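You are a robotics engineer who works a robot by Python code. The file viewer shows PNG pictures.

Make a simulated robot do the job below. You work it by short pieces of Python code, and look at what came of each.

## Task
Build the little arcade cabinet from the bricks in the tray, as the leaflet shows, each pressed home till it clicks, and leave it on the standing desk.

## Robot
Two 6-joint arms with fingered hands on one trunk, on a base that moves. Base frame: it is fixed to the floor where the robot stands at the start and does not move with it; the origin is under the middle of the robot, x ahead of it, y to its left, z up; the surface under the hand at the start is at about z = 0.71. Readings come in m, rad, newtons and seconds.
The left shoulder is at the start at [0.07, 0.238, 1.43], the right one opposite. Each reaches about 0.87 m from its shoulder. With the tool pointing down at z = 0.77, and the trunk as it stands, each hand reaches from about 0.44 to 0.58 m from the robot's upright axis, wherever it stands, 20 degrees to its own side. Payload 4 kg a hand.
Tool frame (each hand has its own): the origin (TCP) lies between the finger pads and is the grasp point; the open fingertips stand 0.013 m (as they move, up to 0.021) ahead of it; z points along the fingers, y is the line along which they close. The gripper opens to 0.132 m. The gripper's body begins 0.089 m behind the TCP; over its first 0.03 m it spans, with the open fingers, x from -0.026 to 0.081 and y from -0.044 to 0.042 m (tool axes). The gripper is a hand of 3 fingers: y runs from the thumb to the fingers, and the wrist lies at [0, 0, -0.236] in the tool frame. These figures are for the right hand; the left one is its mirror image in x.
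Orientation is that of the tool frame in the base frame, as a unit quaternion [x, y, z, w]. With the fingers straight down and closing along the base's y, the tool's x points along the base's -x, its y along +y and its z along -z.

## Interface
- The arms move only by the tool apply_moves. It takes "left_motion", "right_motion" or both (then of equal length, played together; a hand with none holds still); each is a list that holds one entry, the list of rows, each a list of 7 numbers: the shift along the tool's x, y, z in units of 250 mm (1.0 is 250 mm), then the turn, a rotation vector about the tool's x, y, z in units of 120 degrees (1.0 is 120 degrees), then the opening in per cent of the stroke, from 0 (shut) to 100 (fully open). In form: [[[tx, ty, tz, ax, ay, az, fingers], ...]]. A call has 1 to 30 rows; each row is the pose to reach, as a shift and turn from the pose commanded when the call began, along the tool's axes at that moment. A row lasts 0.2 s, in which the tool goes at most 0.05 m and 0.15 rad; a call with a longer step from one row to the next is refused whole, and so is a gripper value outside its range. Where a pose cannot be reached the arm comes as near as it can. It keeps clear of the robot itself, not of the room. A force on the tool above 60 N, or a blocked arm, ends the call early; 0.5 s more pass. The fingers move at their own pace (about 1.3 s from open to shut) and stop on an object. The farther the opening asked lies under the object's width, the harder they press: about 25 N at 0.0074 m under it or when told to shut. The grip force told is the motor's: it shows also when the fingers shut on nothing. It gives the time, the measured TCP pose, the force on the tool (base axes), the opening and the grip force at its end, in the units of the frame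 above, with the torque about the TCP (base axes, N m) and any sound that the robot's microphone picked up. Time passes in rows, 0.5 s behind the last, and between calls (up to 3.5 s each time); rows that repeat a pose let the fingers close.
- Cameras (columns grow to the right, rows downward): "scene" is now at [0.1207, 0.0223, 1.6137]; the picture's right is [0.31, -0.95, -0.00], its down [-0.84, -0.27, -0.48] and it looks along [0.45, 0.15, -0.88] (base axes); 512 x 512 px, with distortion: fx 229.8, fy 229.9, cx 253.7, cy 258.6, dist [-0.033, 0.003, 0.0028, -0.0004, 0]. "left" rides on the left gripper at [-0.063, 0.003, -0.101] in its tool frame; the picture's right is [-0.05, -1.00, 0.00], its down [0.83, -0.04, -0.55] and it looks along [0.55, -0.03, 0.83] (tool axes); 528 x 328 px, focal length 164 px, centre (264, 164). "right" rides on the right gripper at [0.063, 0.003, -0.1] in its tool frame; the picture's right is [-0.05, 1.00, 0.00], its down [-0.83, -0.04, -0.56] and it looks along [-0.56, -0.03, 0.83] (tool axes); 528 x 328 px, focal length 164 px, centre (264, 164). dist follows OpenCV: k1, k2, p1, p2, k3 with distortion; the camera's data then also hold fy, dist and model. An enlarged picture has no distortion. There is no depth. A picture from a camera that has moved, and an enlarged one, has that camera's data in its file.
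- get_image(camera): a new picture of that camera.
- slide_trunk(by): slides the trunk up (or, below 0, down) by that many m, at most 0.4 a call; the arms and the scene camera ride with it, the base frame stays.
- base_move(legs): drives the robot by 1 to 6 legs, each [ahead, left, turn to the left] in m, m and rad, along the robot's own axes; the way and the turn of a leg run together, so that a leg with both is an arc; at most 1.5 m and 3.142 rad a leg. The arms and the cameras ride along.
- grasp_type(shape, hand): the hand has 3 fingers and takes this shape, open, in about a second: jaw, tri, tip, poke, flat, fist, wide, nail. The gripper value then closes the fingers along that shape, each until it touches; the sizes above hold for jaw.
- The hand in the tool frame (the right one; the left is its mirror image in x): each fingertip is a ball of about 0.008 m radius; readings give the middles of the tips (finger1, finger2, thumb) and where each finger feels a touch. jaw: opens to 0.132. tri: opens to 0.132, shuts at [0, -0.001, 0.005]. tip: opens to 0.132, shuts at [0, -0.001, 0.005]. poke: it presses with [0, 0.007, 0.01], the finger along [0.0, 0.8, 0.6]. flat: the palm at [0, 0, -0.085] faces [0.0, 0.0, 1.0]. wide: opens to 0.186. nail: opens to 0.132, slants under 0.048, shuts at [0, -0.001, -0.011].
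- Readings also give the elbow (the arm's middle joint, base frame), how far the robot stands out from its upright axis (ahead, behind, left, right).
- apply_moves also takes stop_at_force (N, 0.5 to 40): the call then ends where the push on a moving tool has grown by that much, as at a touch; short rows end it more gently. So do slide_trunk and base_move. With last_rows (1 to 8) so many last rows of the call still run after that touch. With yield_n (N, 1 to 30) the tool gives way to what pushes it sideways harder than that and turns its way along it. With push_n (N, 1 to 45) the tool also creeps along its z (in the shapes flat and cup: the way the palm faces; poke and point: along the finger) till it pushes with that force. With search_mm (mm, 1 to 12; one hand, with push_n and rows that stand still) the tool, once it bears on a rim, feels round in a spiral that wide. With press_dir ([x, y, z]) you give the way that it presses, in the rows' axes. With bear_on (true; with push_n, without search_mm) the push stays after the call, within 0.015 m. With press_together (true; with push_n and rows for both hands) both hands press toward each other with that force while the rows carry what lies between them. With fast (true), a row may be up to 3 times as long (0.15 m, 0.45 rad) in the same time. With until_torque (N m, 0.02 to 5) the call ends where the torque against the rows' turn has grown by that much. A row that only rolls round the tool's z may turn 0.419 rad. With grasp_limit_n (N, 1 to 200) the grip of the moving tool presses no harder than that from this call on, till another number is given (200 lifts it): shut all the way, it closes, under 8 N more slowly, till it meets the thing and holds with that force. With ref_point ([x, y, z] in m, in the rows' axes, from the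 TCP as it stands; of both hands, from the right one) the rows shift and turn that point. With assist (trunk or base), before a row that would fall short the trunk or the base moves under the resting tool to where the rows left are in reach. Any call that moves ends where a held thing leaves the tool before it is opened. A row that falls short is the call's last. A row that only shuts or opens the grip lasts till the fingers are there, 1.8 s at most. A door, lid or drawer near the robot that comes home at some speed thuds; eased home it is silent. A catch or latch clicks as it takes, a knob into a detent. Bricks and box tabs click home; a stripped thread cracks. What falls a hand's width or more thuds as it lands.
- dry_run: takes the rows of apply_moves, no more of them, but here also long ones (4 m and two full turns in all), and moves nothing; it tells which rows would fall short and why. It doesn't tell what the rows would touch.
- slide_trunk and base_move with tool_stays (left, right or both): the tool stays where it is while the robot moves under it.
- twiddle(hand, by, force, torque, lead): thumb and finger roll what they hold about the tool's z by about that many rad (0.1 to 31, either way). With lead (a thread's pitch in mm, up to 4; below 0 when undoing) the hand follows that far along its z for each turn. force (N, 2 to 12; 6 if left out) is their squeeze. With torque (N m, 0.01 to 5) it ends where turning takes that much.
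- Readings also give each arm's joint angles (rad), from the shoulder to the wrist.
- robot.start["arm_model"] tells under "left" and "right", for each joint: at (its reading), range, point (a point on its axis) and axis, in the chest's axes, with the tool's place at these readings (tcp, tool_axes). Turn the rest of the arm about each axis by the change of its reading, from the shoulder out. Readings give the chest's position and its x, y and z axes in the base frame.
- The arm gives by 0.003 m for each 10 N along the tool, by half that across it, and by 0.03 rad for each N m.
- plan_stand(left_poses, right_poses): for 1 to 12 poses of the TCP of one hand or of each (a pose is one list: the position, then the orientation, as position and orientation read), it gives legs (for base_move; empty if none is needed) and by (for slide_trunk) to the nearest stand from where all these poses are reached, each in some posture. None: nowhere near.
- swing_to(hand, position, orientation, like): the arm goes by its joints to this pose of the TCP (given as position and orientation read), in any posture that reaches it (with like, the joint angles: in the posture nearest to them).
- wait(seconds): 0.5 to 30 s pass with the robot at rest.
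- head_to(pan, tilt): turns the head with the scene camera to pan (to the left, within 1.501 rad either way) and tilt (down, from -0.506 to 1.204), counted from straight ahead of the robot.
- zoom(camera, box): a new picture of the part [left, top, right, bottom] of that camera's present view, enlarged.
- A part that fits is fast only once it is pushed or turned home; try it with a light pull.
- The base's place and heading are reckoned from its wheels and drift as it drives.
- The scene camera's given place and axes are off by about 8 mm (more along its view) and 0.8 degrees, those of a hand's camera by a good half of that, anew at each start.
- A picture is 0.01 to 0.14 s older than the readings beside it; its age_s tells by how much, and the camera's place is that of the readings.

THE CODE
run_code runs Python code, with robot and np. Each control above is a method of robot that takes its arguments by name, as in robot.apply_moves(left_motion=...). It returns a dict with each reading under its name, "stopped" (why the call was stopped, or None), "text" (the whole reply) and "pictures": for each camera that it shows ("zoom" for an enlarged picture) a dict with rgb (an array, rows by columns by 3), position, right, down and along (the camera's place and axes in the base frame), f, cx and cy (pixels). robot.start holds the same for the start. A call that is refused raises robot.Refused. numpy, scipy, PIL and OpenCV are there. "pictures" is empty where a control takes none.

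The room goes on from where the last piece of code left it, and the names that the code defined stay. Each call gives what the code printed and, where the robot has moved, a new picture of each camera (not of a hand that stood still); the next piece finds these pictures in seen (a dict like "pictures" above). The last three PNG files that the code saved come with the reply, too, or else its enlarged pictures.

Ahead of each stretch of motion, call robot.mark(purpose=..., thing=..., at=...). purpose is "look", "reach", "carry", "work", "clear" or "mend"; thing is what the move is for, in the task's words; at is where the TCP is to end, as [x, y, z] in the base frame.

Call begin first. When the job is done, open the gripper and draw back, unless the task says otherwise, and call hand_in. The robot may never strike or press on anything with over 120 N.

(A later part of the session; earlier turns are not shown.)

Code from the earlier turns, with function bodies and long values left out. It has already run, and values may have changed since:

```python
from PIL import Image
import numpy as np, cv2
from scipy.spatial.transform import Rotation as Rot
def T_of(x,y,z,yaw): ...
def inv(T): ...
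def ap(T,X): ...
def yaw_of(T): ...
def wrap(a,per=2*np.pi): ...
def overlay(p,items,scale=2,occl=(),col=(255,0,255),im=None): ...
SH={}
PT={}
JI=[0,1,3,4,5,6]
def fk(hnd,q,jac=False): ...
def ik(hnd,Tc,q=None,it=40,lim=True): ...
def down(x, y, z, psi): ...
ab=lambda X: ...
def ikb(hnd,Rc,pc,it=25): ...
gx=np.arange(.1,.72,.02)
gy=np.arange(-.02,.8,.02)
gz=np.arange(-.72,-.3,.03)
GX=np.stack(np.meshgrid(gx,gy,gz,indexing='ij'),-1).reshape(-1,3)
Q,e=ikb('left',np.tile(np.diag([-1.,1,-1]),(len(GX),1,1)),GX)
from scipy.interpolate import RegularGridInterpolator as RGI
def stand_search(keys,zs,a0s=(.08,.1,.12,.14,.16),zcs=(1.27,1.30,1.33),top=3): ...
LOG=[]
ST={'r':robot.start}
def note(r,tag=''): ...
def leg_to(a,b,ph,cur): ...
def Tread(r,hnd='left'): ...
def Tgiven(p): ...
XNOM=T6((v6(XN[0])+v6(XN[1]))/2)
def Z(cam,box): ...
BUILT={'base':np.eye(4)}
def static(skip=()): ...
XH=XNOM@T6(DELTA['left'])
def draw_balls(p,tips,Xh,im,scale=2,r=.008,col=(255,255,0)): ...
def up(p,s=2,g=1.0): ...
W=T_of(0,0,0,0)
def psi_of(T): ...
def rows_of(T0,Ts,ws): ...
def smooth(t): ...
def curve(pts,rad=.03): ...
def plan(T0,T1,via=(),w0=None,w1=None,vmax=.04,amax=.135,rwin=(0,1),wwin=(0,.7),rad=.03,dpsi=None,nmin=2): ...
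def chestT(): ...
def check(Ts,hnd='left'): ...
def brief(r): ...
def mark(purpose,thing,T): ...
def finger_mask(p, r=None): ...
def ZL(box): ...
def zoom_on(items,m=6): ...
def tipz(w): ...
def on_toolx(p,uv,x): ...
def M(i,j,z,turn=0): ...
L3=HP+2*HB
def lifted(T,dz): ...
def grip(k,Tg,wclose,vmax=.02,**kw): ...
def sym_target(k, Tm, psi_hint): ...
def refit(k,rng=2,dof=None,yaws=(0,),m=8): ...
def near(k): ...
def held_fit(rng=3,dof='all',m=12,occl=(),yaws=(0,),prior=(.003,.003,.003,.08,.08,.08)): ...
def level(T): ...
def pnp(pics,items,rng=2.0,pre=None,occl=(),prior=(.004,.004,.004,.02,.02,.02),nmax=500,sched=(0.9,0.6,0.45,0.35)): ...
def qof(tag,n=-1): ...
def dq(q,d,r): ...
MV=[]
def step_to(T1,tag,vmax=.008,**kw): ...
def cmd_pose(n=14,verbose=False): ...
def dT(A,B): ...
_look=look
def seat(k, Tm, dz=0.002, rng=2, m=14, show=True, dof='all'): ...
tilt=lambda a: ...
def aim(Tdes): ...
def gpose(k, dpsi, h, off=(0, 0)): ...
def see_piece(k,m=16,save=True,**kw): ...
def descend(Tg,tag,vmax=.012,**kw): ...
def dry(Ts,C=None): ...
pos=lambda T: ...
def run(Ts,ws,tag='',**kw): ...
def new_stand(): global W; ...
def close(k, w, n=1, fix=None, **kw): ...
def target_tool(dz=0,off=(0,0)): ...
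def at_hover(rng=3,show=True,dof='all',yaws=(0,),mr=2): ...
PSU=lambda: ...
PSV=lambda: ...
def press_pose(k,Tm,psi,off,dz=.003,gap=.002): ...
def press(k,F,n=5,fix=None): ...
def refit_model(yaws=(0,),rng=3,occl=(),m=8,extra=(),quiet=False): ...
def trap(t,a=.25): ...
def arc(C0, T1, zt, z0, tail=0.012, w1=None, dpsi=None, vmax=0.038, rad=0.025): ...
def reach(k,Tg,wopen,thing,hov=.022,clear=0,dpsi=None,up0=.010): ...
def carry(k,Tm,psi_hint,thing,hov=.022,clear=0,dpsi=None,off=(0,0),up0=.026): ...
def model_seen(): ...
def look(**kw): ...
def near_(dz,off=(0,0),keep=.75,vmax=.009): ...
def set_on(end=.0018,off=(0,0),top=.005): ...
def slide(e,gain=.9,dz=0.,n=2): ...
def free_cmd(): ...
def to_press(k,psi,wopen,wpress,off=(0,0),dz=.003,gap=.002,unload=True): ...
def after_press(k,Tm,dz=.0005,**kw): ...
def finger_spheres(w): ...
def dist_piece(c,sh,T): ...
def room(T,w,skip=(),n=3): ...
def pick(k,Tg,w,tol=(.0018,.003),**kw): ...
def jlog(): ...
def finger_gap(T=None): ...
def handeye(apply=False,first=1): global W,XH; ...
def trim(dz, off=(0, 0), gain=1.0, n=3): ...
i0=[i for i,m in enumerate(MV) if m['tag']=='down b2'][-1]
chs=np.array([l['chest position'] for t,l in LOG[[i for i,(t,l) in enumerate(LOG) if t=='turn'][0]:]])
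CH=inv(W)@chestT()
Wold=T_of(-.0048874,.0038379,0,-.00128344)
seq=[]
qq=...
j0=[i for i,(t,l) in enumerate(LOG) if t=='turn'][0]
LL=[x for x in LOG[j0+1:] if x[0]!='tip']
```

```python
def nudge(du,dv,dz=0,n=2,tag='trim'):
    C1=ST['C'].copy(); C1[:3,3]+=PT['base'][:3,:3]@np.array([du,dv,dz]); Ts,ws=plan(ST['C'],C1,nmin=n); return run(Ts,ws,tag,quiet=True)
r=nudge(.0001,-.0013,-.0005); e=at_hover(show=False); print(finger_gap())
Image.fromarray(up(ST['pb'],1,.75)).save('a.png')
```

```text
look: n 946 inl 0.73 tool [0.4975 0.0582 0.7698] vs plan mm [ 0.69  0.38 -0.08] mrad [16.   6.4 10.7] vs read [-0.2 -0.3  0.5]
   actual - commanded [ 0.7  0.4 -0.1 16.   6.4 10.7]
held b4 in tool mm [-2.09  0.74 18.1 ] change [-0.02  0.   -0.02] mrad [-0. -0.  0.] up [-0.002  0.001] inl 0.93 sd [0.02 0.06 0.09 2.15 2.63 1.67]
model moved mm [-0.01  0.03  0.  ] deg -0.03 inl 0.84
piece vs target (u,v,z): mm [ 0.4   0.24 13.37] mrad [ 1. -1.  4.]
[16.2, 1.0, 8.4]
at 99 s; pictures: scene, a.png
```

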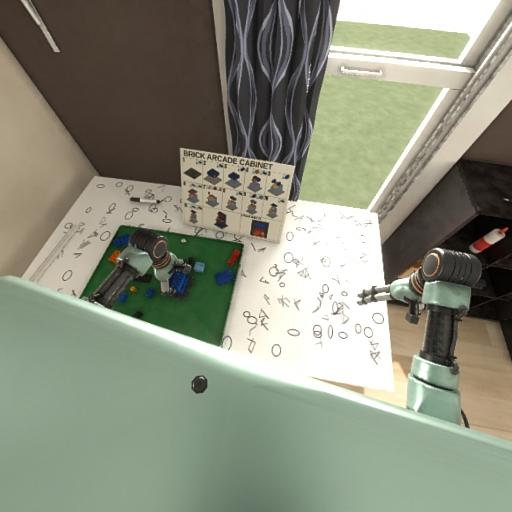

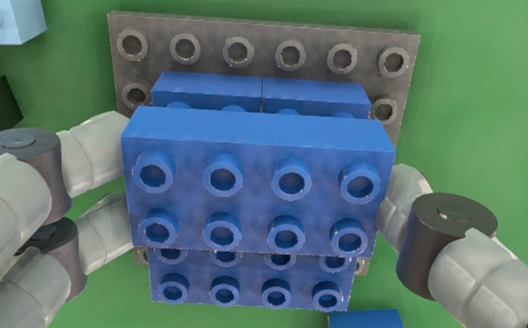

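```python
def drop_to_press(k,psi,wopen,wpress,off=(0,0),dz=.0035,gap=.002):
    C1=ST['C'].copy(); ST['D'][3:]*=.5; A=aim(press_pose(k,ST['Tm'],psi,off,dz,gap)); top=lifted(A,.002)
    T2,_=plan(C1,top,via=[[*C1[:2,3],max(top[2,3],C1[2,3])]],vmax=.009,rad=.006)
    Ts=[C1]+T2+[top,A]; ws=[wopen]*(1+len(T2))+[wpress]*2
    mark('work',ST['thing'],lifted(A,-.005)); r=run(Ts,ws,'to press '+k); ST['held']=None
    return after_press(k,ST['Tm'],dz=dz,rng=3)
T,e=drop_to_press('b4',PSV(),.078,.016)
def tips_off():
    t=ap(inv(PT['base'])@ST['T'],np.array(ST['r']['left_fingertips']))-ST['Tm'][:3,3]; return (t[:2].mean(0)+t[2])[:2]/2
print(tips_off())
if np.abs(e[:2]).max()<.0005 and e[2]<.0039 and np.abs(tips_off()).max()<.0018:
    r=press('b4',27,n=6); T,e=after_press('b4',ST['Tm'])
```

```text
time: 103.5 | position: [0.5047, 0.0512, 0.7807] | orientation: [0.616, 0.788, 0.002, 0.004] | ft_force: [0.7, 0.9, 4.1] | wrist_torque: [0.0, 0.0, -0.01] | gripper_width: 0.014 | grasp_force: 0.1 | fingertips: [[-0.0124, 0.015, 0.0051], [0.0113, 0.0146, 0.0052], [0.0003, -0.0142, 0.0032]] | touch: [[-0.0081, 0.0145, 0.014], [0.0103, 0.013, 0.0137], [0.0016, -0.0158, 0.0129]] | joint angles: [-0.257, 0.522, 0.0, 1.834, 0.506, -1.536, 0.19] | left joints allow a turn about the tool's z of: [3.142, -2.793] | stops so far: 1, the hardest at 63 N
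look: n 647 inl 0.43 tool [0.4979 0.057  0.7812] vs plan mm [0.06 0.59 0.77] mrad [12.2 -5.   0.8] vs read [-0.7  0.6  0.3]
model moved mm [-4.46 -0.19  0.  ] deg -1.65 inl 0.22
   actual - commanded [ 0.1  0.6  0.8 12.2 -5.   0.8]
model moved mm [-0.05  1.08  0.  ] deg -0.50 inl 0.16
model moved mm [-7.48 -1.03  0.  ] deg -1.61 inl 0.75
look: n 972 inl 0.80 tool [0.498  0.0569 0.7812] vs plan mm [ 0.07 -0.03  0.04] mrad [-0.3  0.9  0.5] vs read [-0.6  0.5  0.4]
   actual - commanded [ 0.1  0.6  0.8 11.9 -4.1  1.4]
model moved mm [ 0.   -0.01  0.  ] deg 0.01 inl 0.87
b4 seat: mm [ 0.01 -0.16  3.25] mrad [-10.   2.  -2.] inl 0.82 sd [0.03 0.06 0.13 3.15 3.4  1.92]
tips in model frame, from the place: [[12.4, 22.8, 37.9], [-11.3, 21.8, 37.8], [0.4, -6.7, 39.6]]
[0.0005 0.0078]
at 104 s; pictures: scene, left, a.png
```

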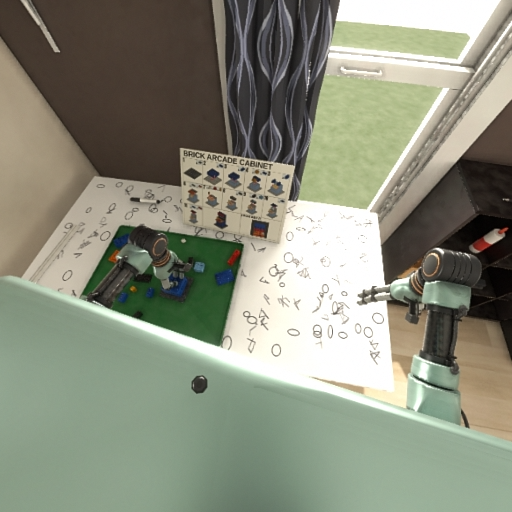

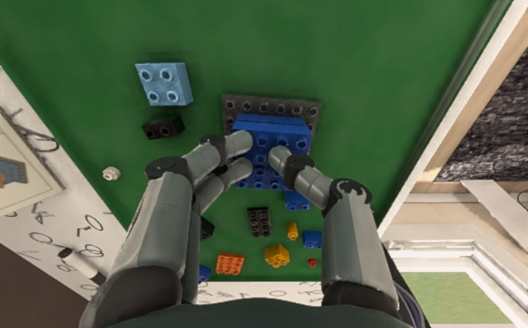

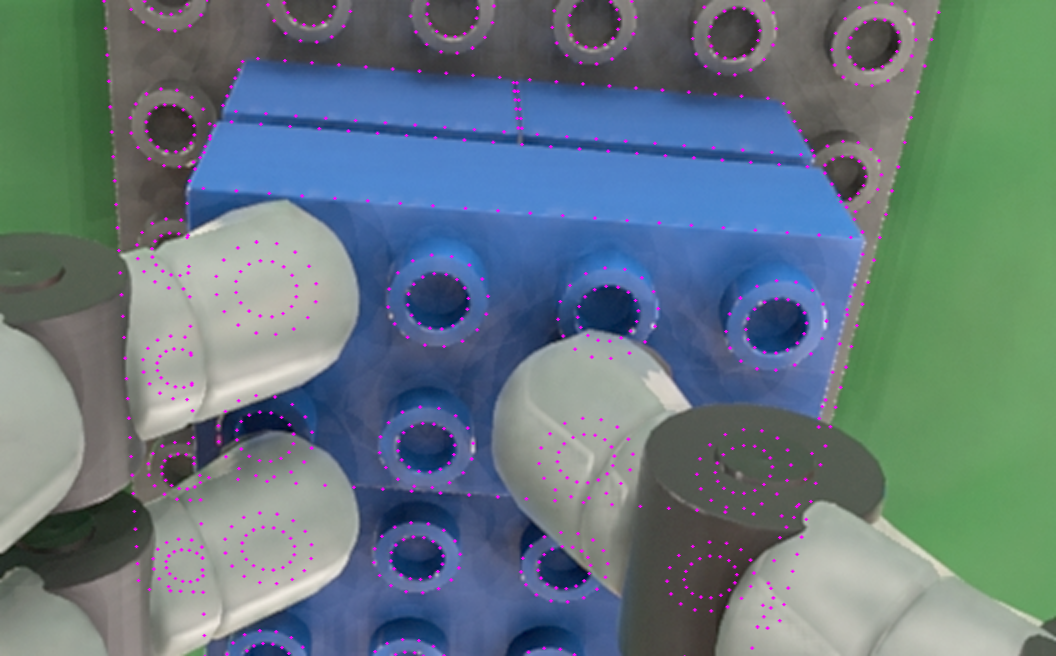

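```python
def shift_cam(d):
    global XH,W
    X=XH.copy(); X[:3,3]+=d; ST['H']=X@inv(XH)@ST['H']; XH=X; ST['T']=ST['f']['T']@inv(XH)
shift_cam(np.array([0,0,-.0021])); handeye(apply=True); TIP=.0140
print('touch in brick frame',(ap(inv(T)@ST['T'],np.array(ST['r']['left_touch']))*1000).round(1).tolist())
pb=Z('left',[195,118,325,199]); Image.fromarray(draw_balls(pb,np.array(ST['r']['left_fingertips']),XH,up(pb,2,.7))).save('a.png')
```

```text
37 cam shift in tool mm [-0.25  0.01  0.01] rot in tool mrad [ 0.7  1.2 -0.1] z,tilt [-2.74  0.72 -0.07] W [-6.7  2.3  5.3 -6.6  2.5  4.5] res sd [0.69 0.75 0.72 3.17 2.7  3.5 ] before [0.69 0.76 0.71 3.63 2.65 3.54]
D [ 0.4  0.7  0.8 10.  -4.1  1.1]
touch in brick frame [[-22.4, 7.8, 23.6], [-20.4, -10.5, 23.7], [8.1, -1.1, 24.4]]
at 104 s; pictures: a.png
```

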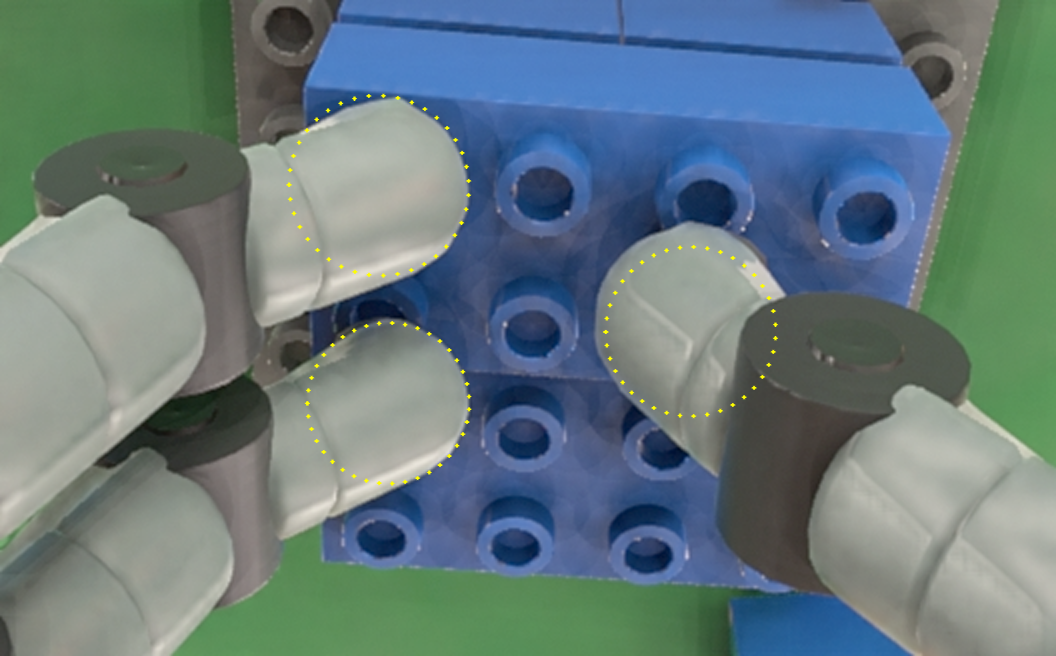

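```python
def recentre(k,psi,off=(0,0),dz=.0033,gap=.0015,up_=.005,w=None):
    ST['D'][2]=0; ST['D'][3:]*=.5; A=aim(press_pose(k,ST['Tm'],psi,off,dz,gap)); C0=ST['C']; zt=max(A[2,3]+.002,C0[2,3]+up_)
    Ts,ws=plan(C0,A,via=[[*C0[:2,3],zt],[*A[:2,3],zt]],vmax=.005,rad=.003,rwin=(.2,.9),w1=w); r=run(Ts,ws,'over '+k); return after_press(k,ST['Tm'],dz=dz,show=False)
T,e=recentre('b4',PSV()); print(tips_off())
if np.abs(e[:2]).max()<.0005 and e[2]<.0039 and np.abs(tips_off()).max()<.0018:
    r=press('b4',27,n=5); T,e=after_press('b4',ST['Tm'])
```

```text
time: 104.8 | position: [0.4982, 0.0511, 0.783] | orientation: [0.624, 0.781, -0.002, 0.002] | ft_force: [-0.1, 0.2, -0.3] | wrist_torque: [-0.02, -0.02, 0.0] | gripper_width: 0.0165 | grasp_force: 0.1 | fingertips: [[-0.0123, 0.0168, 0.0047], [0.0115, 0.0159, 0.0047], [0.0006, -0.0167, 0.0041]] | joint angles: [-0.278, 0.538, 0.0, 1.852, 0.522, -1.536, 0.178] | left joints allow a turn about the tool's z of: [3.142, -2.793] | stops so far: 1, the hardest at 63 N
look: n 1023 inl 0.79 tool [0.491  0.056  0.7799] vs plan mm [ 0.73  1.09 -0.41] mrad [ 2.8 -2.6  0.5] vs read [ 0.1  0.8 -0.8]
   actual - commanded [ 0.7  1.1 -0.4  2.8 -2.6  0.5]
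model moved mm [0.   0.02 0.  ] deg -0.00 inl 0.87
b4 seat: mm [-0.04 -0.14  3.14] mrad [-8.  4. -2.] inl 0.86 sd [0.03 0.06 0.13 3.06 3.68 1.95]
tips in model frame, from the place: [[12.0, 17.3, 36.9], [-11.8, 16.4, 36.9], [-0.9, -16.2, 37.5]]
[-0.0004  0.0003]
time: 106.3 | position: [0.4986, 0.0497, 0.7742] | orientation: [0.625, 0.78, 0.003, 0.003] | ft_force: [-2.0, 2.4, 24.3] | mean force: [-1.48, 1.12, 15.73] | wrist_torque: [0.02, -0.04, 0.04] | gripper_width: 0.016 | grasp_force: 0.1 | fingertips: [[-0.0126, 0.0146, 0.0054], [0.0119, 0.0137, 0.004], [-0.0003, -0.0157, 0.0034]] | touch: [[-0.0076, 0.0167, 0.0109], [0.0089, 0.0162, 0.0105], [-0.0012, -0.019, 0.0129]] | joint angles: [-0.269, 0.515, 0.0, 1.819, 0.497, -1.513, 0.155] | left joints allow a turn about the tool's z of: [3.142, -2.793] | stops so far: 1, the hardest at 63 N
look: n 965 inl 0.80 tool [0.4921 0.0561 0.7718] vs plan mm [0.37 2.23 0.26] mrad [2.4 1.8 0.7] vs read [ 0.4  1.3 -0.5]
   actual - commanded [ 1.7  0.4  9.5  5.5 -9.2 -2.6]
model moved mm [-0.    0.01  0.  ] deg -0.07 inl 0.87
b4 seat: mm [-0.07 -0.11 -0.12] mrad [-1. -4. -2.] inl 0.76 sd [0.03 0.08 0.15 4.61 3.84 2.25]
tips in model frame, from the place: [[12.4, 16.1, 28.1], [-12.1, 15.2, 29.6], [0.1, -14.2, 29.9]]
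at 106 s; pictures: scene, left, a.png
```

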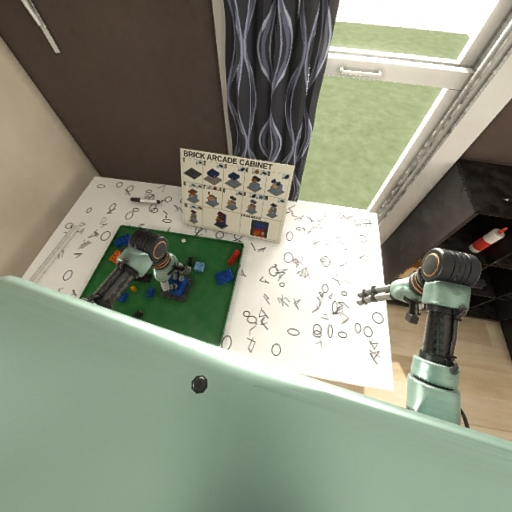

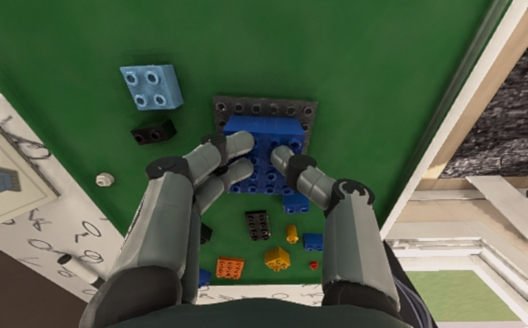

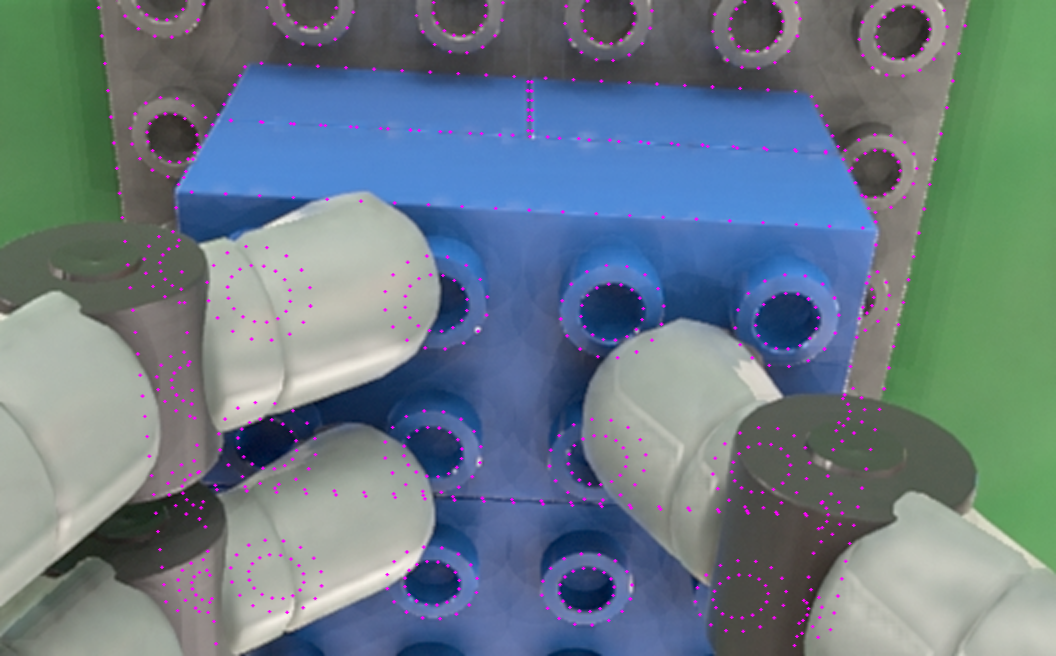

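```python
r=press('b4',31,n=3); T,e=after_press('b4',ST['Tm'])
```

```text
time: 107.4 | position: [0.4982, 0.0495, 0.774] | orientation: [0.626, 0.78, 0.004, 0.003] | ft_force: [-6.1, 1.4, 31.4] | mean force: [-4.35, 1.65, 28.81] | wrist_torque: [0.06, -0.03, 0.05] | gripper_width: 0.0149 | grasp_force: 0.1 | fingertips: [[-0.0126, 0.0146, 0.0054], [0.0124, 0.0139, 0.0055], [-0.0005, -0.0157, 0.0037]] | touch: [[-0.0075, 0.0177, 0.0101], [0.0096, 0.0174, 0.0104], [-0.0012, -0.0186, 0.0134]] | joint angles: [-0.267, 0.513, 0.0, 1.817, 0.494, -1.513, 0.154] | left joints allow a turn about the tool's z of: [3.142, -2.793] | heard: click | stops so far: 1, the hardest at 63 N
look: n 963 inl 0.83 tool [0.4916 0.056  0.7717] vs plan mm [0.28 2.31 0.41] mrad [2.1 1.9 1.2] vs read [-0.5  1.2  0.2]
   actual - commanded [ 1.1  0.5 12.9  8.8 -6.4 -2.5]
model moved mm [-0.02  0.01  0.  ] deg -0.03 inl 0.87
b4 seat: mm [-0.07 -0.03 -0.21] mrad [-1.  2. -0.] inl 0.83 sd [0.03 0.07 0.15 4.81 3.96 2.37]
tips in model frame, from the place: [[12.5, 15.7, 28.1], [-12.5, 15.0, 28.1], [0.3, -14.6, 29.6]]
at 107 s; pictures: scene, a.png
```

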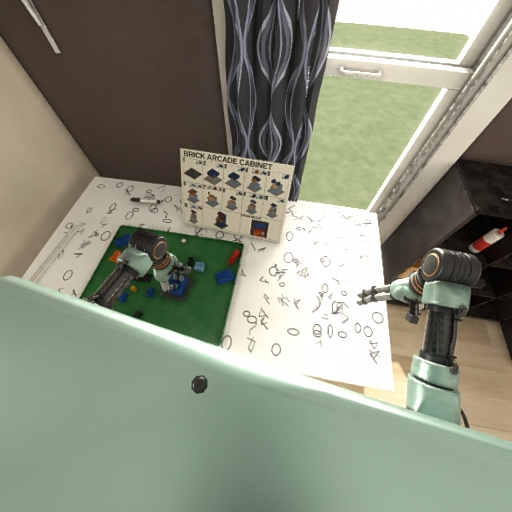

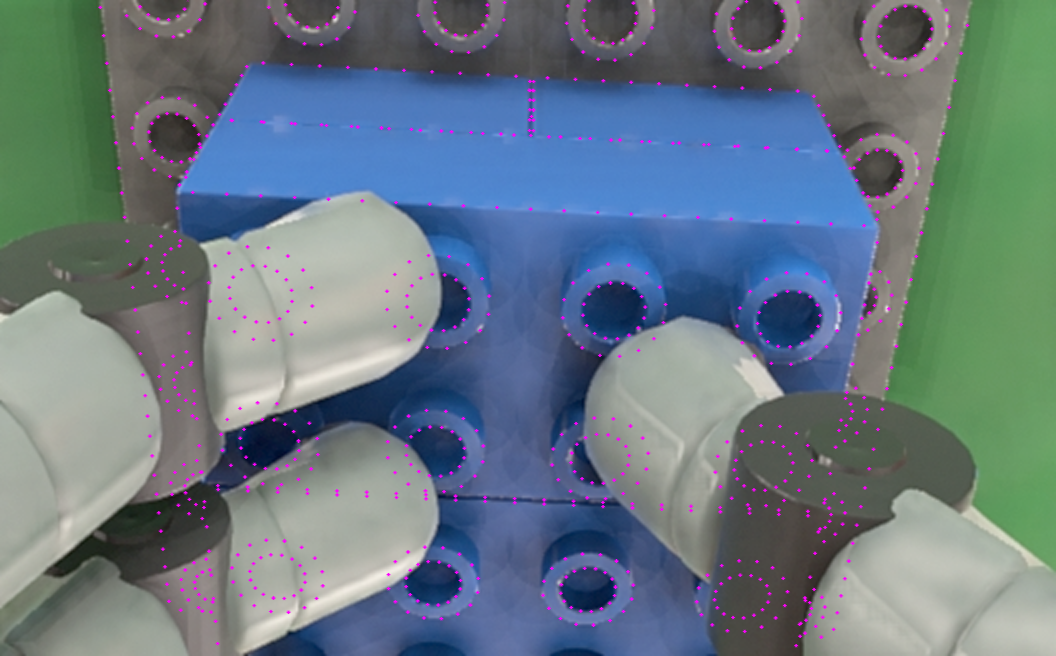

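```python
BUILT['b4']=ST['Tm'].copy()
mg=np.min([(Q[:,1]+.401)*2,(Q[:,2]-.3)*.5,2.513-Q[:,2],(2.007-abs(Q[:,4]))*2,abs(Q[:,4])-.3,Q[:,0]+1.15,np.maximum((Q[:,1]+.12)*2,(Q[:,0]+.35)*2)],0); mg[ikb('left',np.tile(np.diag([-1.,1,-1]),(len(GX),1,1)),GX)[1]>2e-3]=-.2
MG=RGI((gx,gy,gz),mg.reshape(len(gx),len(gy),len(gz)),bounds_error=False,fill_value=-.3)
print(ab(PT['base'][:2,3]),np.degrees(yaw_of(PT['base'])), 'now',ab(ap(W,[*ST['r']['robot x, y, heading'][:2],0])),np.degrees(ST['r']['robot x, y, heading'][2]+yaw_of(W)-.316))
print('B'); stand_search(['b5','yel','c1','c2','kpl','org','yrd','red','wht','kbr'],(.77,.84),a0s=(.08,.1,.12,.14),top=2,zcs=(1.33,1.36))
print('B+'); stand_search(['b5','yel','c1','c2','kpl','org','yrd','red','wht','kbr','k1','k2','lbl'],(.77,.87),a0s=(.08,.1,.12,.14),top=2,zcs=(1.33,1.36))
print('C'); stand_search(['k1','k2','lbl','bpl','slp','r14'],(.8,.89),a0s=(.08,.1,.12,.14),top=2,zcs=(1.33,1.36))
```

```text
[ 0.4851 -0.0836] -77.10199247815252 now [ 0.102  -0.4235] -7.42026510418265
B
[[  0.2359   0.08    -0.19   -15.       1.33     0.2359  10.    ]
 [  0.228    0.08    -0.18   -15.       1.33     0.228   13.    ]]
[[  0.2129   0.1     -0.23   -15.       1.36     0.219    0.    ]
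 [  0.1895   0.1     -0.24   -15.       1.36     0.247    0.    ]]
[[  0.1616   0.12    -0.28    -5.       1.33     0.1616  10.    ]
 [  0.1576   0.12    -0.26   -10.       1.36     0.1959   0.    ]]
[[  0.1667   0.14    -0.28   -10.       1.36     0.1667  13.    ]
 [  0.1485   0.14    -0.29    -5.       1.33     0.1638   7.    ]]
B+
[[  0.1973   0.08    -0.15   -20.       1.36     0.2058   8.    ]
 [  0.1964   0.08    -0.16   -20.       1.36     0.1964  13.    ]]
[[  0.2039   0.1     -0.23   -15.       1.36     0.2039  15.    ]
 [  0.1895   0.1     -0.24   -15.       1.36     0.22     0.    ]]
[[  0.1576   0.12    -0.26   -10.       1.36     0.1815   0.    ]
 [  0.1321   0.12    -0.23   -15.       1.36     0.1321  15.    ]]
[[  0.1598   0.14    -0.28   -10.       1.36     0.1598  16.    ]
 [  0.1478   0.14    -0.29   -10.       1.36     0.2345   7.    ]]
C
[[ 0.2936  0.08   -0.47   -5.      1.33    0.4981  0.    ]
 [ 0.2521  0.08   -0.48   -5.      1.33    0.5146  0.    ]]
[[ 0.2976  0.1    -0.5     0.      1.33    0.4895  5.    ]
 [ 0.297   0.1    -0.49    0.      1.33    0.4328  5.    ]]
[[ 0.3507  0.12   -0.48    0.      1.33    0.4378  0.    ]
 [ 0.3486  0.12   -0.47    0.      1.33    0.4     4.    ]]
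[[ 0.341   0.14   -0.47    0.      1.36    0.4442  5.    ]
 [ 0.3387  0.14   -0.5     5.      1.33    0.3387  9.    ]]
at 107 s; pictures: none, as the robot has not moved
```

```python
def stand_margins(a0,b0,ph,zc,keys,zs):
    c,s=np.cos(ph),np.sin(ph); o={}
    for k,pp in [(k,[np.r_[ab(PT[k][:2,3]),z] for z in (.725,.78)]) for k in keys]+[('site%.2f'%z,[np.r_[ab(PT['base'][:2,3])+d,z] for d in ((.025,0),(-.025,0),(0,.025),(0,-.025))]) for z in zs]:
        pp=np.array(pp); d=pp[:,:2]-[a0,b0]; o[k]=round(float(MG(np.c_[c*d[:,0]+s*d[:,1],-s*d[:,0]+c*d[:,1],pp[:,2]-zc]).min()),2)
    return o
keys=['b5','yel','c1','c2','kpl','org','yrd','red','wht','kbr','k1','k2','lbl']
print(stand_margins(.10,-.22,np.radians(-14),1.33,keys,(.77,.82,.85,.87)))
def drive(a,b,ph,tag,**kw):
    cur=np.array(ST['r']['robot x, y, heading']); cur=np.r_[ap(W,[cur[0],cur[1],0])[:2],cur[2]+yaw_of(W)]
    r=note(robot.base_move(legs=[leg_to(a,b,ph,cur)],**kw),tag); brief(r); print(r['robot x, y, heading']); return r
T1=down(*ST['T'][:2,3],ST['T'][2,3]+.022,psi_of(ST['T'])); ST['D']=np.zeros(6)
mark('clear','blue 2x4 brick',T1); Ts,ws=plan(ST['C'],T1,vmax=.018,w1=.046,wwin=(.7,1),rwin=(.5,1)); r=run(Ts,ws,'lift off')
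mark('reach','yellow 2x2 brick',gpose('yel',0,.013))
r=drive(.10,-.22,np.radians(-14),'baseB'); new_stand()
Image.fromarray(overlay(ST['f'],static(),2)).save('a.png')
```

```text
{'b5': 0.32, 'yel': 0.58, 'c1': 0.48, 'c2': 0.45, 'kpl': 0.63, 'org': 0.51, 'yrd': 0.51, 'red': 0.07, 'wht': 0.33, 'kbr': 0.51, 'k1': 0.32, 'k2': 0.53, 'lbl': 0.52, 'site0.77': 0.11, 'site0.82': 0.11, 'site0.85': 0.14, 'site0.87': 0.06}
time: 108.4 | position: [0.4972, 0.0525, 0.7967] | orientation: [0.625, 0.781, -0.001, -0.002] | ft_force: [-0.5, 0.1, 0.2] | wrist_torque: [0.02, 0.0, -0.03] | gripper_width: 0.0495 | grasp_force: 0.1 | fingertips: [[-0.0116, 0.0335, 0.0052], [0.0126, 0.0334, 0.0047], [0.0, -0.0342, 0.0036]] | joint angles: [-0.279, 0.565, 0.0, 1.894, 0.538, -1.569, 0.208] | left joints allow a turn about the tool's z of: [3.142, -2.793] | stops so far: 1, the hardest at 63 N
time: 110.5 | position: [0.4801, 0.2184, 0.7964] | orientation: [0.669, 0.743, 0.0, -0.001] | ft_force: [0.6, -0.2, 0.1] | wrist_torque: [-0.02, 0.0, 0.01] | gripper_width: 0.0457 | grasp_force: 0.1 | fingertips: [[-0.0114, 0.0302, 0.0051], [0.0117, 0.0311, 0.0048], [-0.0005, -0.032, 0.0046]] | joint angles: [-0.279, 0.565, 0.0, 1.894, 0.538, -1.567, 0.208] | stops so far: 1, the hardest at 63 N
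[0.1687, -0.1737, 0.069]
look: n 1297 inl 0.70 tool [0.4724 0.2226 0.7941] vs plan mm [-0.01  0.11  0.23] mrad [2.  1.5 0.2] vs read [-0.3 -0.3 -0.1]
W [-6.6259  0.9264] 0.006004338508927898 actual - commanded [ 0.   0.8 -2.6  0.6 -0.6  1.4]
at 111 s; pictures: scene, right, left, a.png
```

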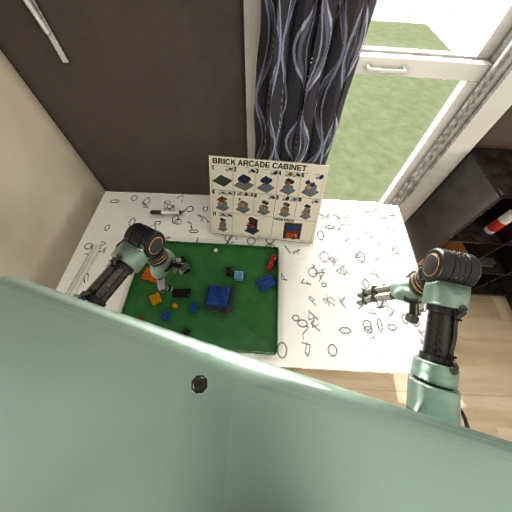

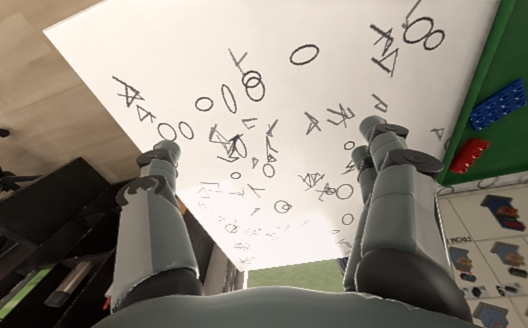

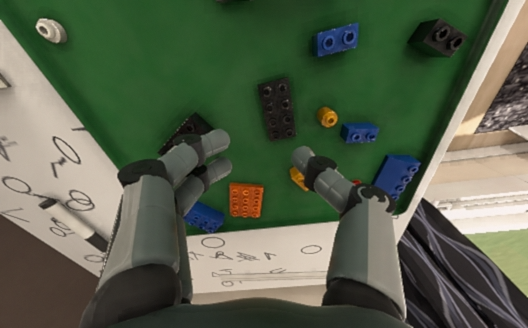

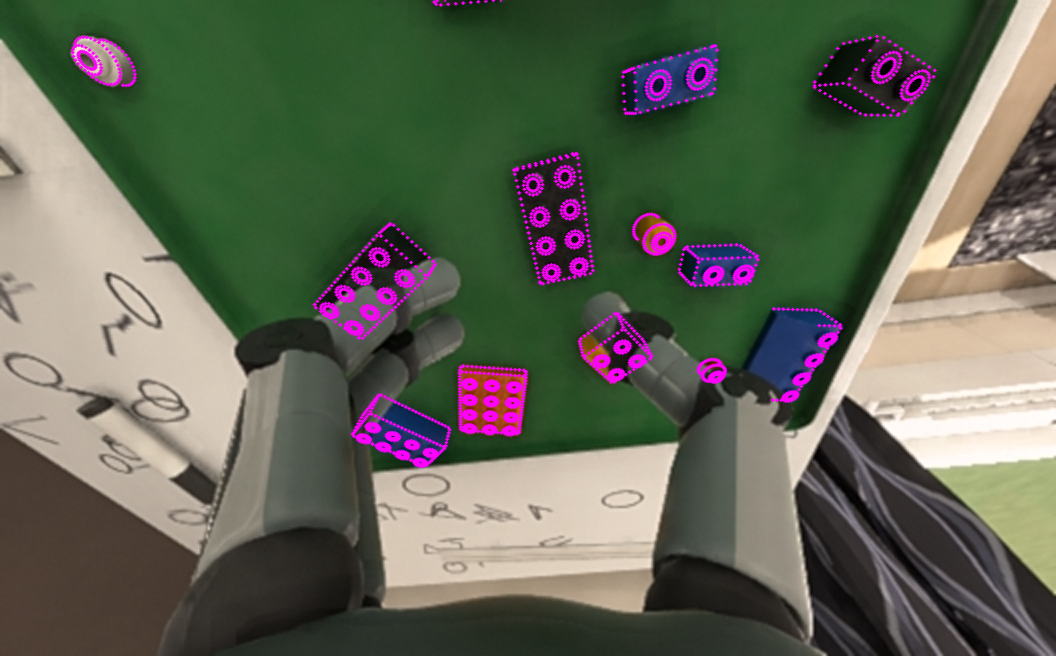

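```python
W[2,3]=-.0026; ST['C'][2,3]-=.0026
def new_stand():
    global W
    ST['stand']+=1; ST['C']=cmd_pose(); ST['T']=W@Tread(ST['r']); f=_look(rng=7)
    Tr=Tread(ST['r']); Tg_=Tgiven(f)@inv(XNOM); a=wrap(psi_of(ST['T'])-psi_of(Tg_)); Wn=T_of(0,0,W[2,3],a); Wn[:2,3]=ST['T'][:2,3]-(Wn[:3,:3]@(Tr[:3,3]+Tg_[:3,3])/2)[:2]
    if ST['inf']['inl']>.5:
        ST['C']=Wn@inv(W)@ST['C']; W=Wn; ST['D']=dT(ST['T'],ST['C']); print('W',W[:2,3]*1000,a,'actual - commanded',ST['D'].round(1))
BIAS=np.array([.3,.5,0,0,0,0])
ST['thing']='yellow 2x2 brick'; Tg=gpose('yel',0,.0145); print(np.degrees(psi_of(Tg)),room(Tg,.046,('yel',)))
r=reach('yel',Tg,.046,ST['thing'],up0=-.012); see_piece('yel')
```

```text
-36.59777850526732 [('c2', np.float64(19.4)), ('org', np.float64(24.3)), ('yrd', np.float64(37.6))]
time: 112.6 | position: [0.4105, 0.2749, 0.7557] | orientation: [0.319, 0.948, -0.001, 0.001] | ft_force: [0.1, -0.2, -0.2] | wrist_torque: [0.01, 0.05, 0.02] | gripper_width: 0.0457 | grasp_force: 0.1 | fingertips: [[-0.0114, 0.0302, 0.0051], [0.0117, 0.0311, 0.0048], [-0.0005, -0.032, 0.0046]] | joint angles: [-0.525, 0.805, 0.0, 1.813, 0.726, -1.22, 1.04] | left joints allow a turn about the tool's z of: [4.014, -1.92] | stops so far: 1, the hardest at 63 N
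look: n 1510 inl 0.81 tool [0.402  0.2786 0.7535] vs plan mm [ 0.48 -0.6  -0.38] mrad [-1.7  2.9 -2.7] vs read [-0.  -0.5  0.2]
   actual - commanded [ 0.5 -0.6 -0.4 -1.7  2.9 -2.7]
yel moved mm [ 0.01 -0.    0.  ] deg 0.09 inl 0.97
   in tool mm [ 0.74  0.9  40.82]
at 113 s; pictures: scene, left, a.png
```

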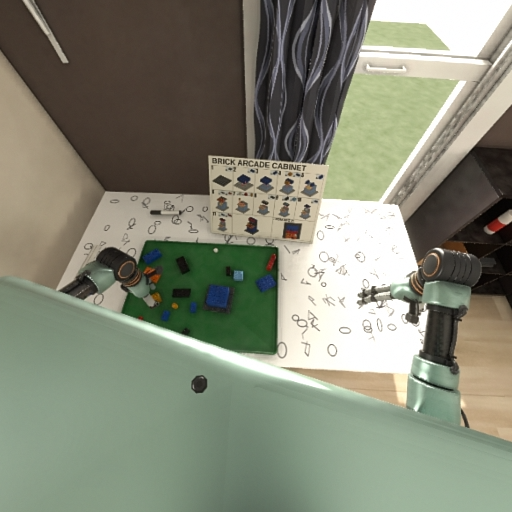

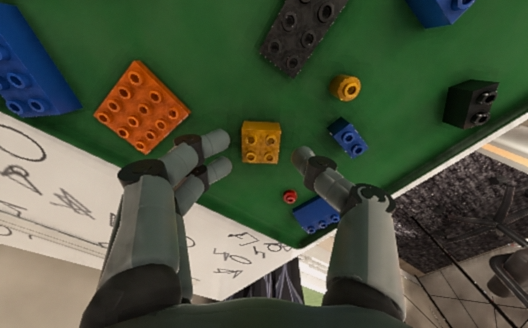

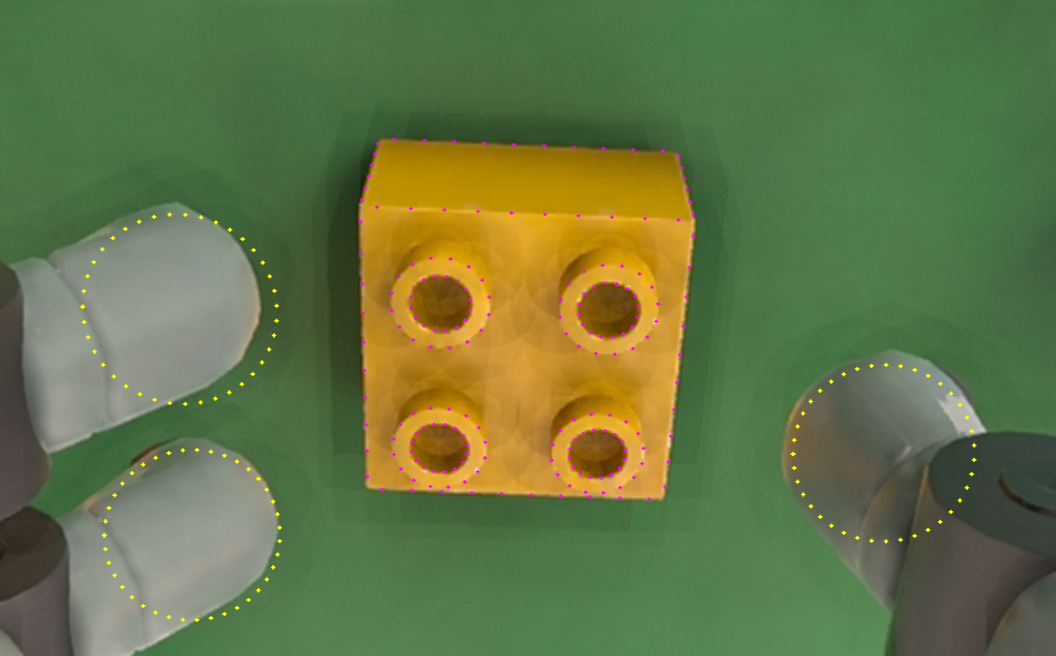

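```python
ok=pick('yel',gpose('yel',0,.0145),.012)
if ok and ST['r']['left_grasp_force']>18:
    r=carry('yel',M(2.5,1.5,L3),PSV(),ST['thing'],hov=.009,clear=.805); e=at_hover(mr=4)
```

```text
time: 113.5 | position: [0.4108, 0.2782, 0.7342] | orientation: [0.314, 0.95, 0.001, 0.003] | ft_force: [-0.6, 0.7, 0.2] | wrist_torque: [0.0, 0.01, 0.0] | gripper_width: 0.0457 | grasp_force: 0.0 | fingertips: [[-0.0114, 0.0302, 0.0051], [0.0117, 0.0311, 0.0048], [-0.0005, -0.032, 0.0046]] | joint angles: [-0.494, 0.737, 0.0, 1.742, 0.684, -1.199, 0.988] | left joints allow a turn about the tool's z of: [3.84, -1.92] | stops so far: 1, the hardest at 63 N
look: n 1288 inl 0.83 tool [0.4025 0.2813 0.7328] vs plan mm [1.08 0.99 0.46] mrad [-1.3 -2.1  1.5] vs read [-0.2 -0.7 -0.1]
   actual - commanded [ 1.1  1.   0.5 -1.3 -2.1  1.5]
yel moved mm [0.03 0.03 0.  ] deg -0.05 inl 0.97
   in tool mm [-0.39 -1.66 20.04]
time: 114.5 | position: [0.4103, 0.2777, 0.7337] | orientation: [0.314, 0.95, 0.001, 0.003] | ft_force: [0.0, 0.0, 0.2] | mean force: [-0.06, 0.0, 0.31] | wrist_torque: [0.01, 0.01, -0.01] | gripper_width: 0.0266 | grasp_force: 24.9 | fingertips: [[-0.0113, 0.0222, 0.0049], [0.0114, 0.0223, 0.0045], [0.0011, -0.0211, 0.0038]] | touch: [[-0.0124, 0.0167, 0.0047], [0.0112, 0.0165, 0.0054], [0.0001, -0.0149, 0.0037]] | joint angles: [-0.494, 0.735, 0.0, 1.744, 0.681, -1.199, 0.988] | left joints allow a turn about the tool's z of: [3.84, -1.92] | stops so far: 1, the hardest at 63 N
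look: n 1101 inl 0.82 tool [0.4021 0.2808 0.7323] vs plan mm [-0.4  -0.48 -0.46] mrad [ 0.6 -0.3 -0.6] vs read [-0.7 -0.5  0.3]
   actual - commanded [ 0.7  0.5  0.  -0.7 -2.4  0.9]
held yel in tool mm [-0.46  0.76 18.33] change [-0.02  1.81 -1.26] mrad [ 16.   2. -10.] up [0.011 0.012] inl 0.98 sd [0.1  0.02 0.15 4.08 3.27 2.49]
time: 117.3 | position: [0.4769, 0.0632, 0.7875] | orientation: [0.626, 0.78, 0.006, 0.006] | ft_force: [-0.4, 0.0, -0.3] | wrist_torque: [-0.02, 0.0, 0.01] | gripper_width: 0.0266 | grasp_force: 25.1 | fingertips: [[-0.0113, 0.0222, 0.0049], [0.0114, 0.0223, 0.0045], [0.0011, -0.0211, 0.0038]] | touch: [[-0.0123, 0.0172, 0.0055], [0.0111, 0.0169, 0.0049], [0.0, -0.0143, 0.0054]] | joint angles: [-0.304, -0.087, 0.0, 1.998, -0.08, -1.676, 0.115] | left joints allow a turn about the tool's z of: [2.967, -2.793] | stops so far: 1, the hardest at 63 N
look: n 1211 inl 0.63 tool [0.4699 0.0667 0.7854] vs plan mm [-0.06 -0.77  0.56] mrad [3.3 0.7 4.6] vs read [-0.6 -1.  -0. ]
model moved mm [0.01 0.04 0.  ] deg 0.05 inl 0.75
look: n 1220 inl 0.65 tool [0.4699 0.0667 0.7854] vs plan mm [ 0.05  0.05 -0.03] mrad [-0.1  0.2 -0. ] vs read [-0.6 -0.9 -0.1]
   actual - commanded [-0.  -0.7  0.5  3.2  0.9  4.6]
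held yel in tool mm [-0.29  0.82 18.67] change [0.17 0.06 0.34] mrad [ 0. -3. -2.] up [ 0. -0.] inl 0.92 sd [0.1  0.02 0.15 4.05 3.1  2.51]
model moved mm [0.04 0.03 0.  ] deg -0.01 inl 0.78
piece vs target (u,v,z): mm [ 0.94 -0.58  9.19] mrad [-0.  0.  6.]
at 117 s; pictures: scene, left, a.png
```

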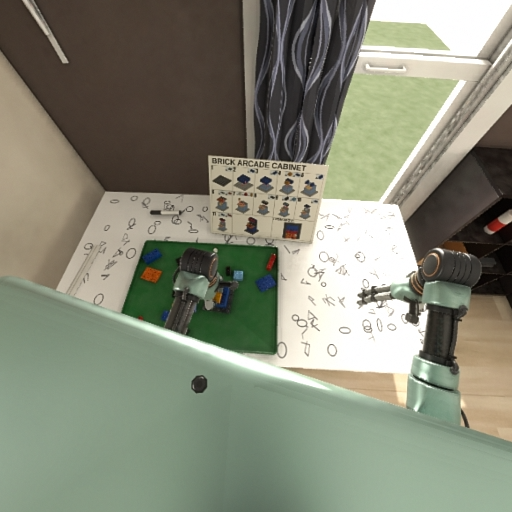

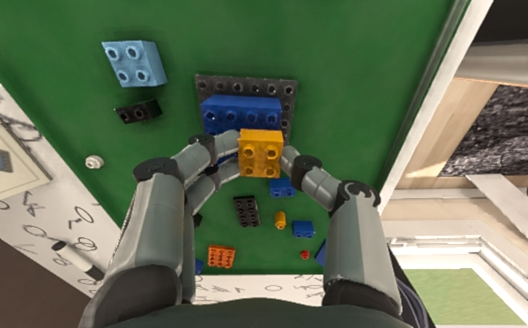

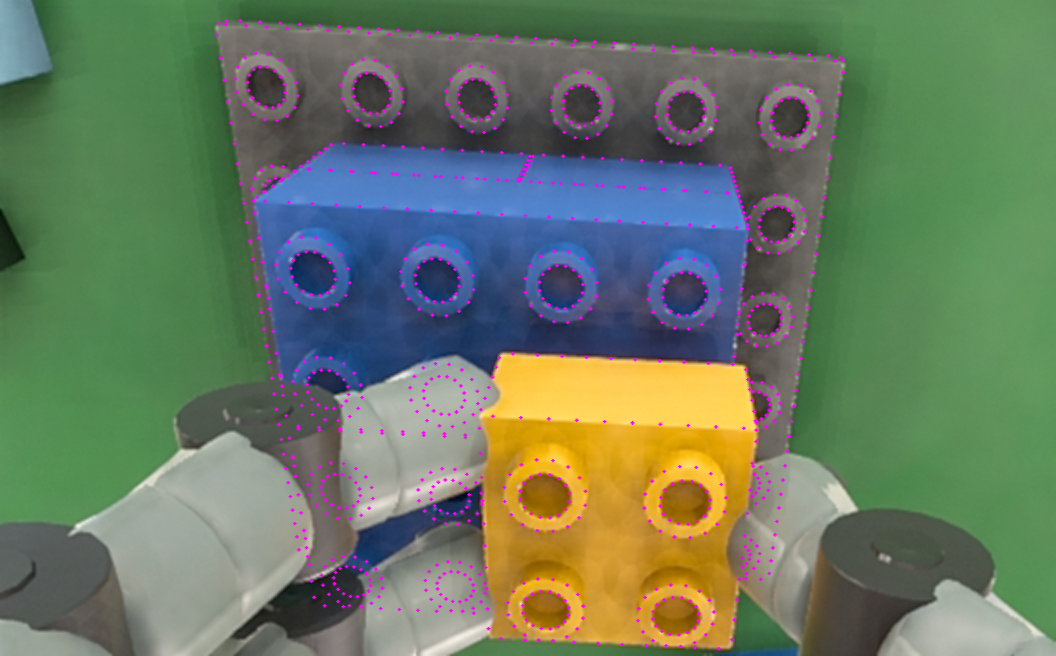

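```python
def set_on(e,end=.0024,off=(0,0)):
    mark('work',ST['thing'],target_tool(0)); Rm=PT['base'][:3,:3]; C1=ST['C'].copy()
    C1[:3,3]+=Rm@np.array([off[0]-e[0],off[1]-e[1],0])
    if np.abs(e[3:]).max()>.014:
        piv=(ST['T']@ST['H'])[:3,3]; Rr=Rot.from_rotvec(-Rm@e[3:]*.8).as_matrix(); C1[:3,:3]=Rr@C1[:3,:3]; C1[:3,3]+=(Rr-np.eye(3))@(ST['T'][:3,3]-piv)
    zs=[a for a in (e[2]-(e[2]-.0062)*.5,.0062) if a<e[2]-.0003] or [e[2]]; zs+=[.0046,end]
    Ts=[lifted(C1,z-e[2]) for z in zs]; return run(Ts,[ST['w']]*len(Ts),'set '+ST['held'])
def engaged(e): return np.abs(e[:2]).max()<.00045 and e[2]<.0038
def seat_it(e):
    r=set_on(e); e=at_hover(show=False)
    if not engaged(e) and np.abs(e[:2]).max()<.0025 and e[2]<.0052:
        r=slide(e,gain=1.,dz=-.0006 if ST['r']['left_ft_force'][2]<2.5 else 0); e=at_hover(show=False)
    Image.fromarray(overlay(ST['pb'],[(SH[q],PT['base']@Tq) for q,Tq in BUILT.items()]+[(SH[ST['held']],ST['T']@ST['H'])],im=up(ST['pb'],2,.75))).save('a.png')
    print('engaged',engaged(e)); return e
e=seat_it(e)
```

```text
time: 119.0 | position: [0.4765, 0.0643, 0.7817] | orientation: [0.625, 0.781, 0.005, 0.007] | ft_force: [1.0, -0.6, 2.4] | wrist_torque: [-0.02, -0.03, 0.0] | gripper_width: 0.0266 | grasp_force: 24.9 | fingertips: [[-0.0113, 0.0222, 0.0049], [0.0114, 0.0223, 0.0045], [0.0011, -0.0211, 0.0038]] | touch: [[-0.0116, 0.0172, 0.006], [0.0109, 0.0172, 0.005], [0.0003, -0.015, 0.0032]] | joint angles: [-0.305, -0.079, 0.0, 1.981, -0.072, -1.656, 0.12] | left joints allow a turn about the tool's z of: [3.142, -2.793] | stops so far: 1, the hardest at 63 N
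look: n 1215 inl 0.67 tool [0.4702 0.0679 0.7796] vs plan mm [-0.06 -0.6   1.55] mrad [1.9 2.6 5.1] vs read [-0.1 -1.  -0.2]
model moved mm [-0.17 -0.01  0.  ] deg 0.29 inl 0.74
look: n 1214 inl 0.71 tool [0.4702 0.0679 0.7796] vs plan mm [-0.02 -0.01 -0.04] mrad [ 0.  -0.4  0.2] vs read [-0.1 -1.  -0.2]
   actual - commanded [-0.1 -0.6  1.5  1.9  2.2  5.4]
held yel in tool mm [-0.39  0.85 18.57] change [-0.1   0.03 -0.09] mrad [-1. -4.  1.] up [0.    0.005] inl 0.91 sd [0.1  0.02 0.15 3.84 3.03 2.41]
model moved mm [-0.03  0.    0.  ] deg 0.02 inl 0.76
piece vs target (u,v,z): mm [-0.05  0.14  3.47] mrad [-1. -4.  0.]
engaged True
at 119 s; pictures: scene, left, a.png
```

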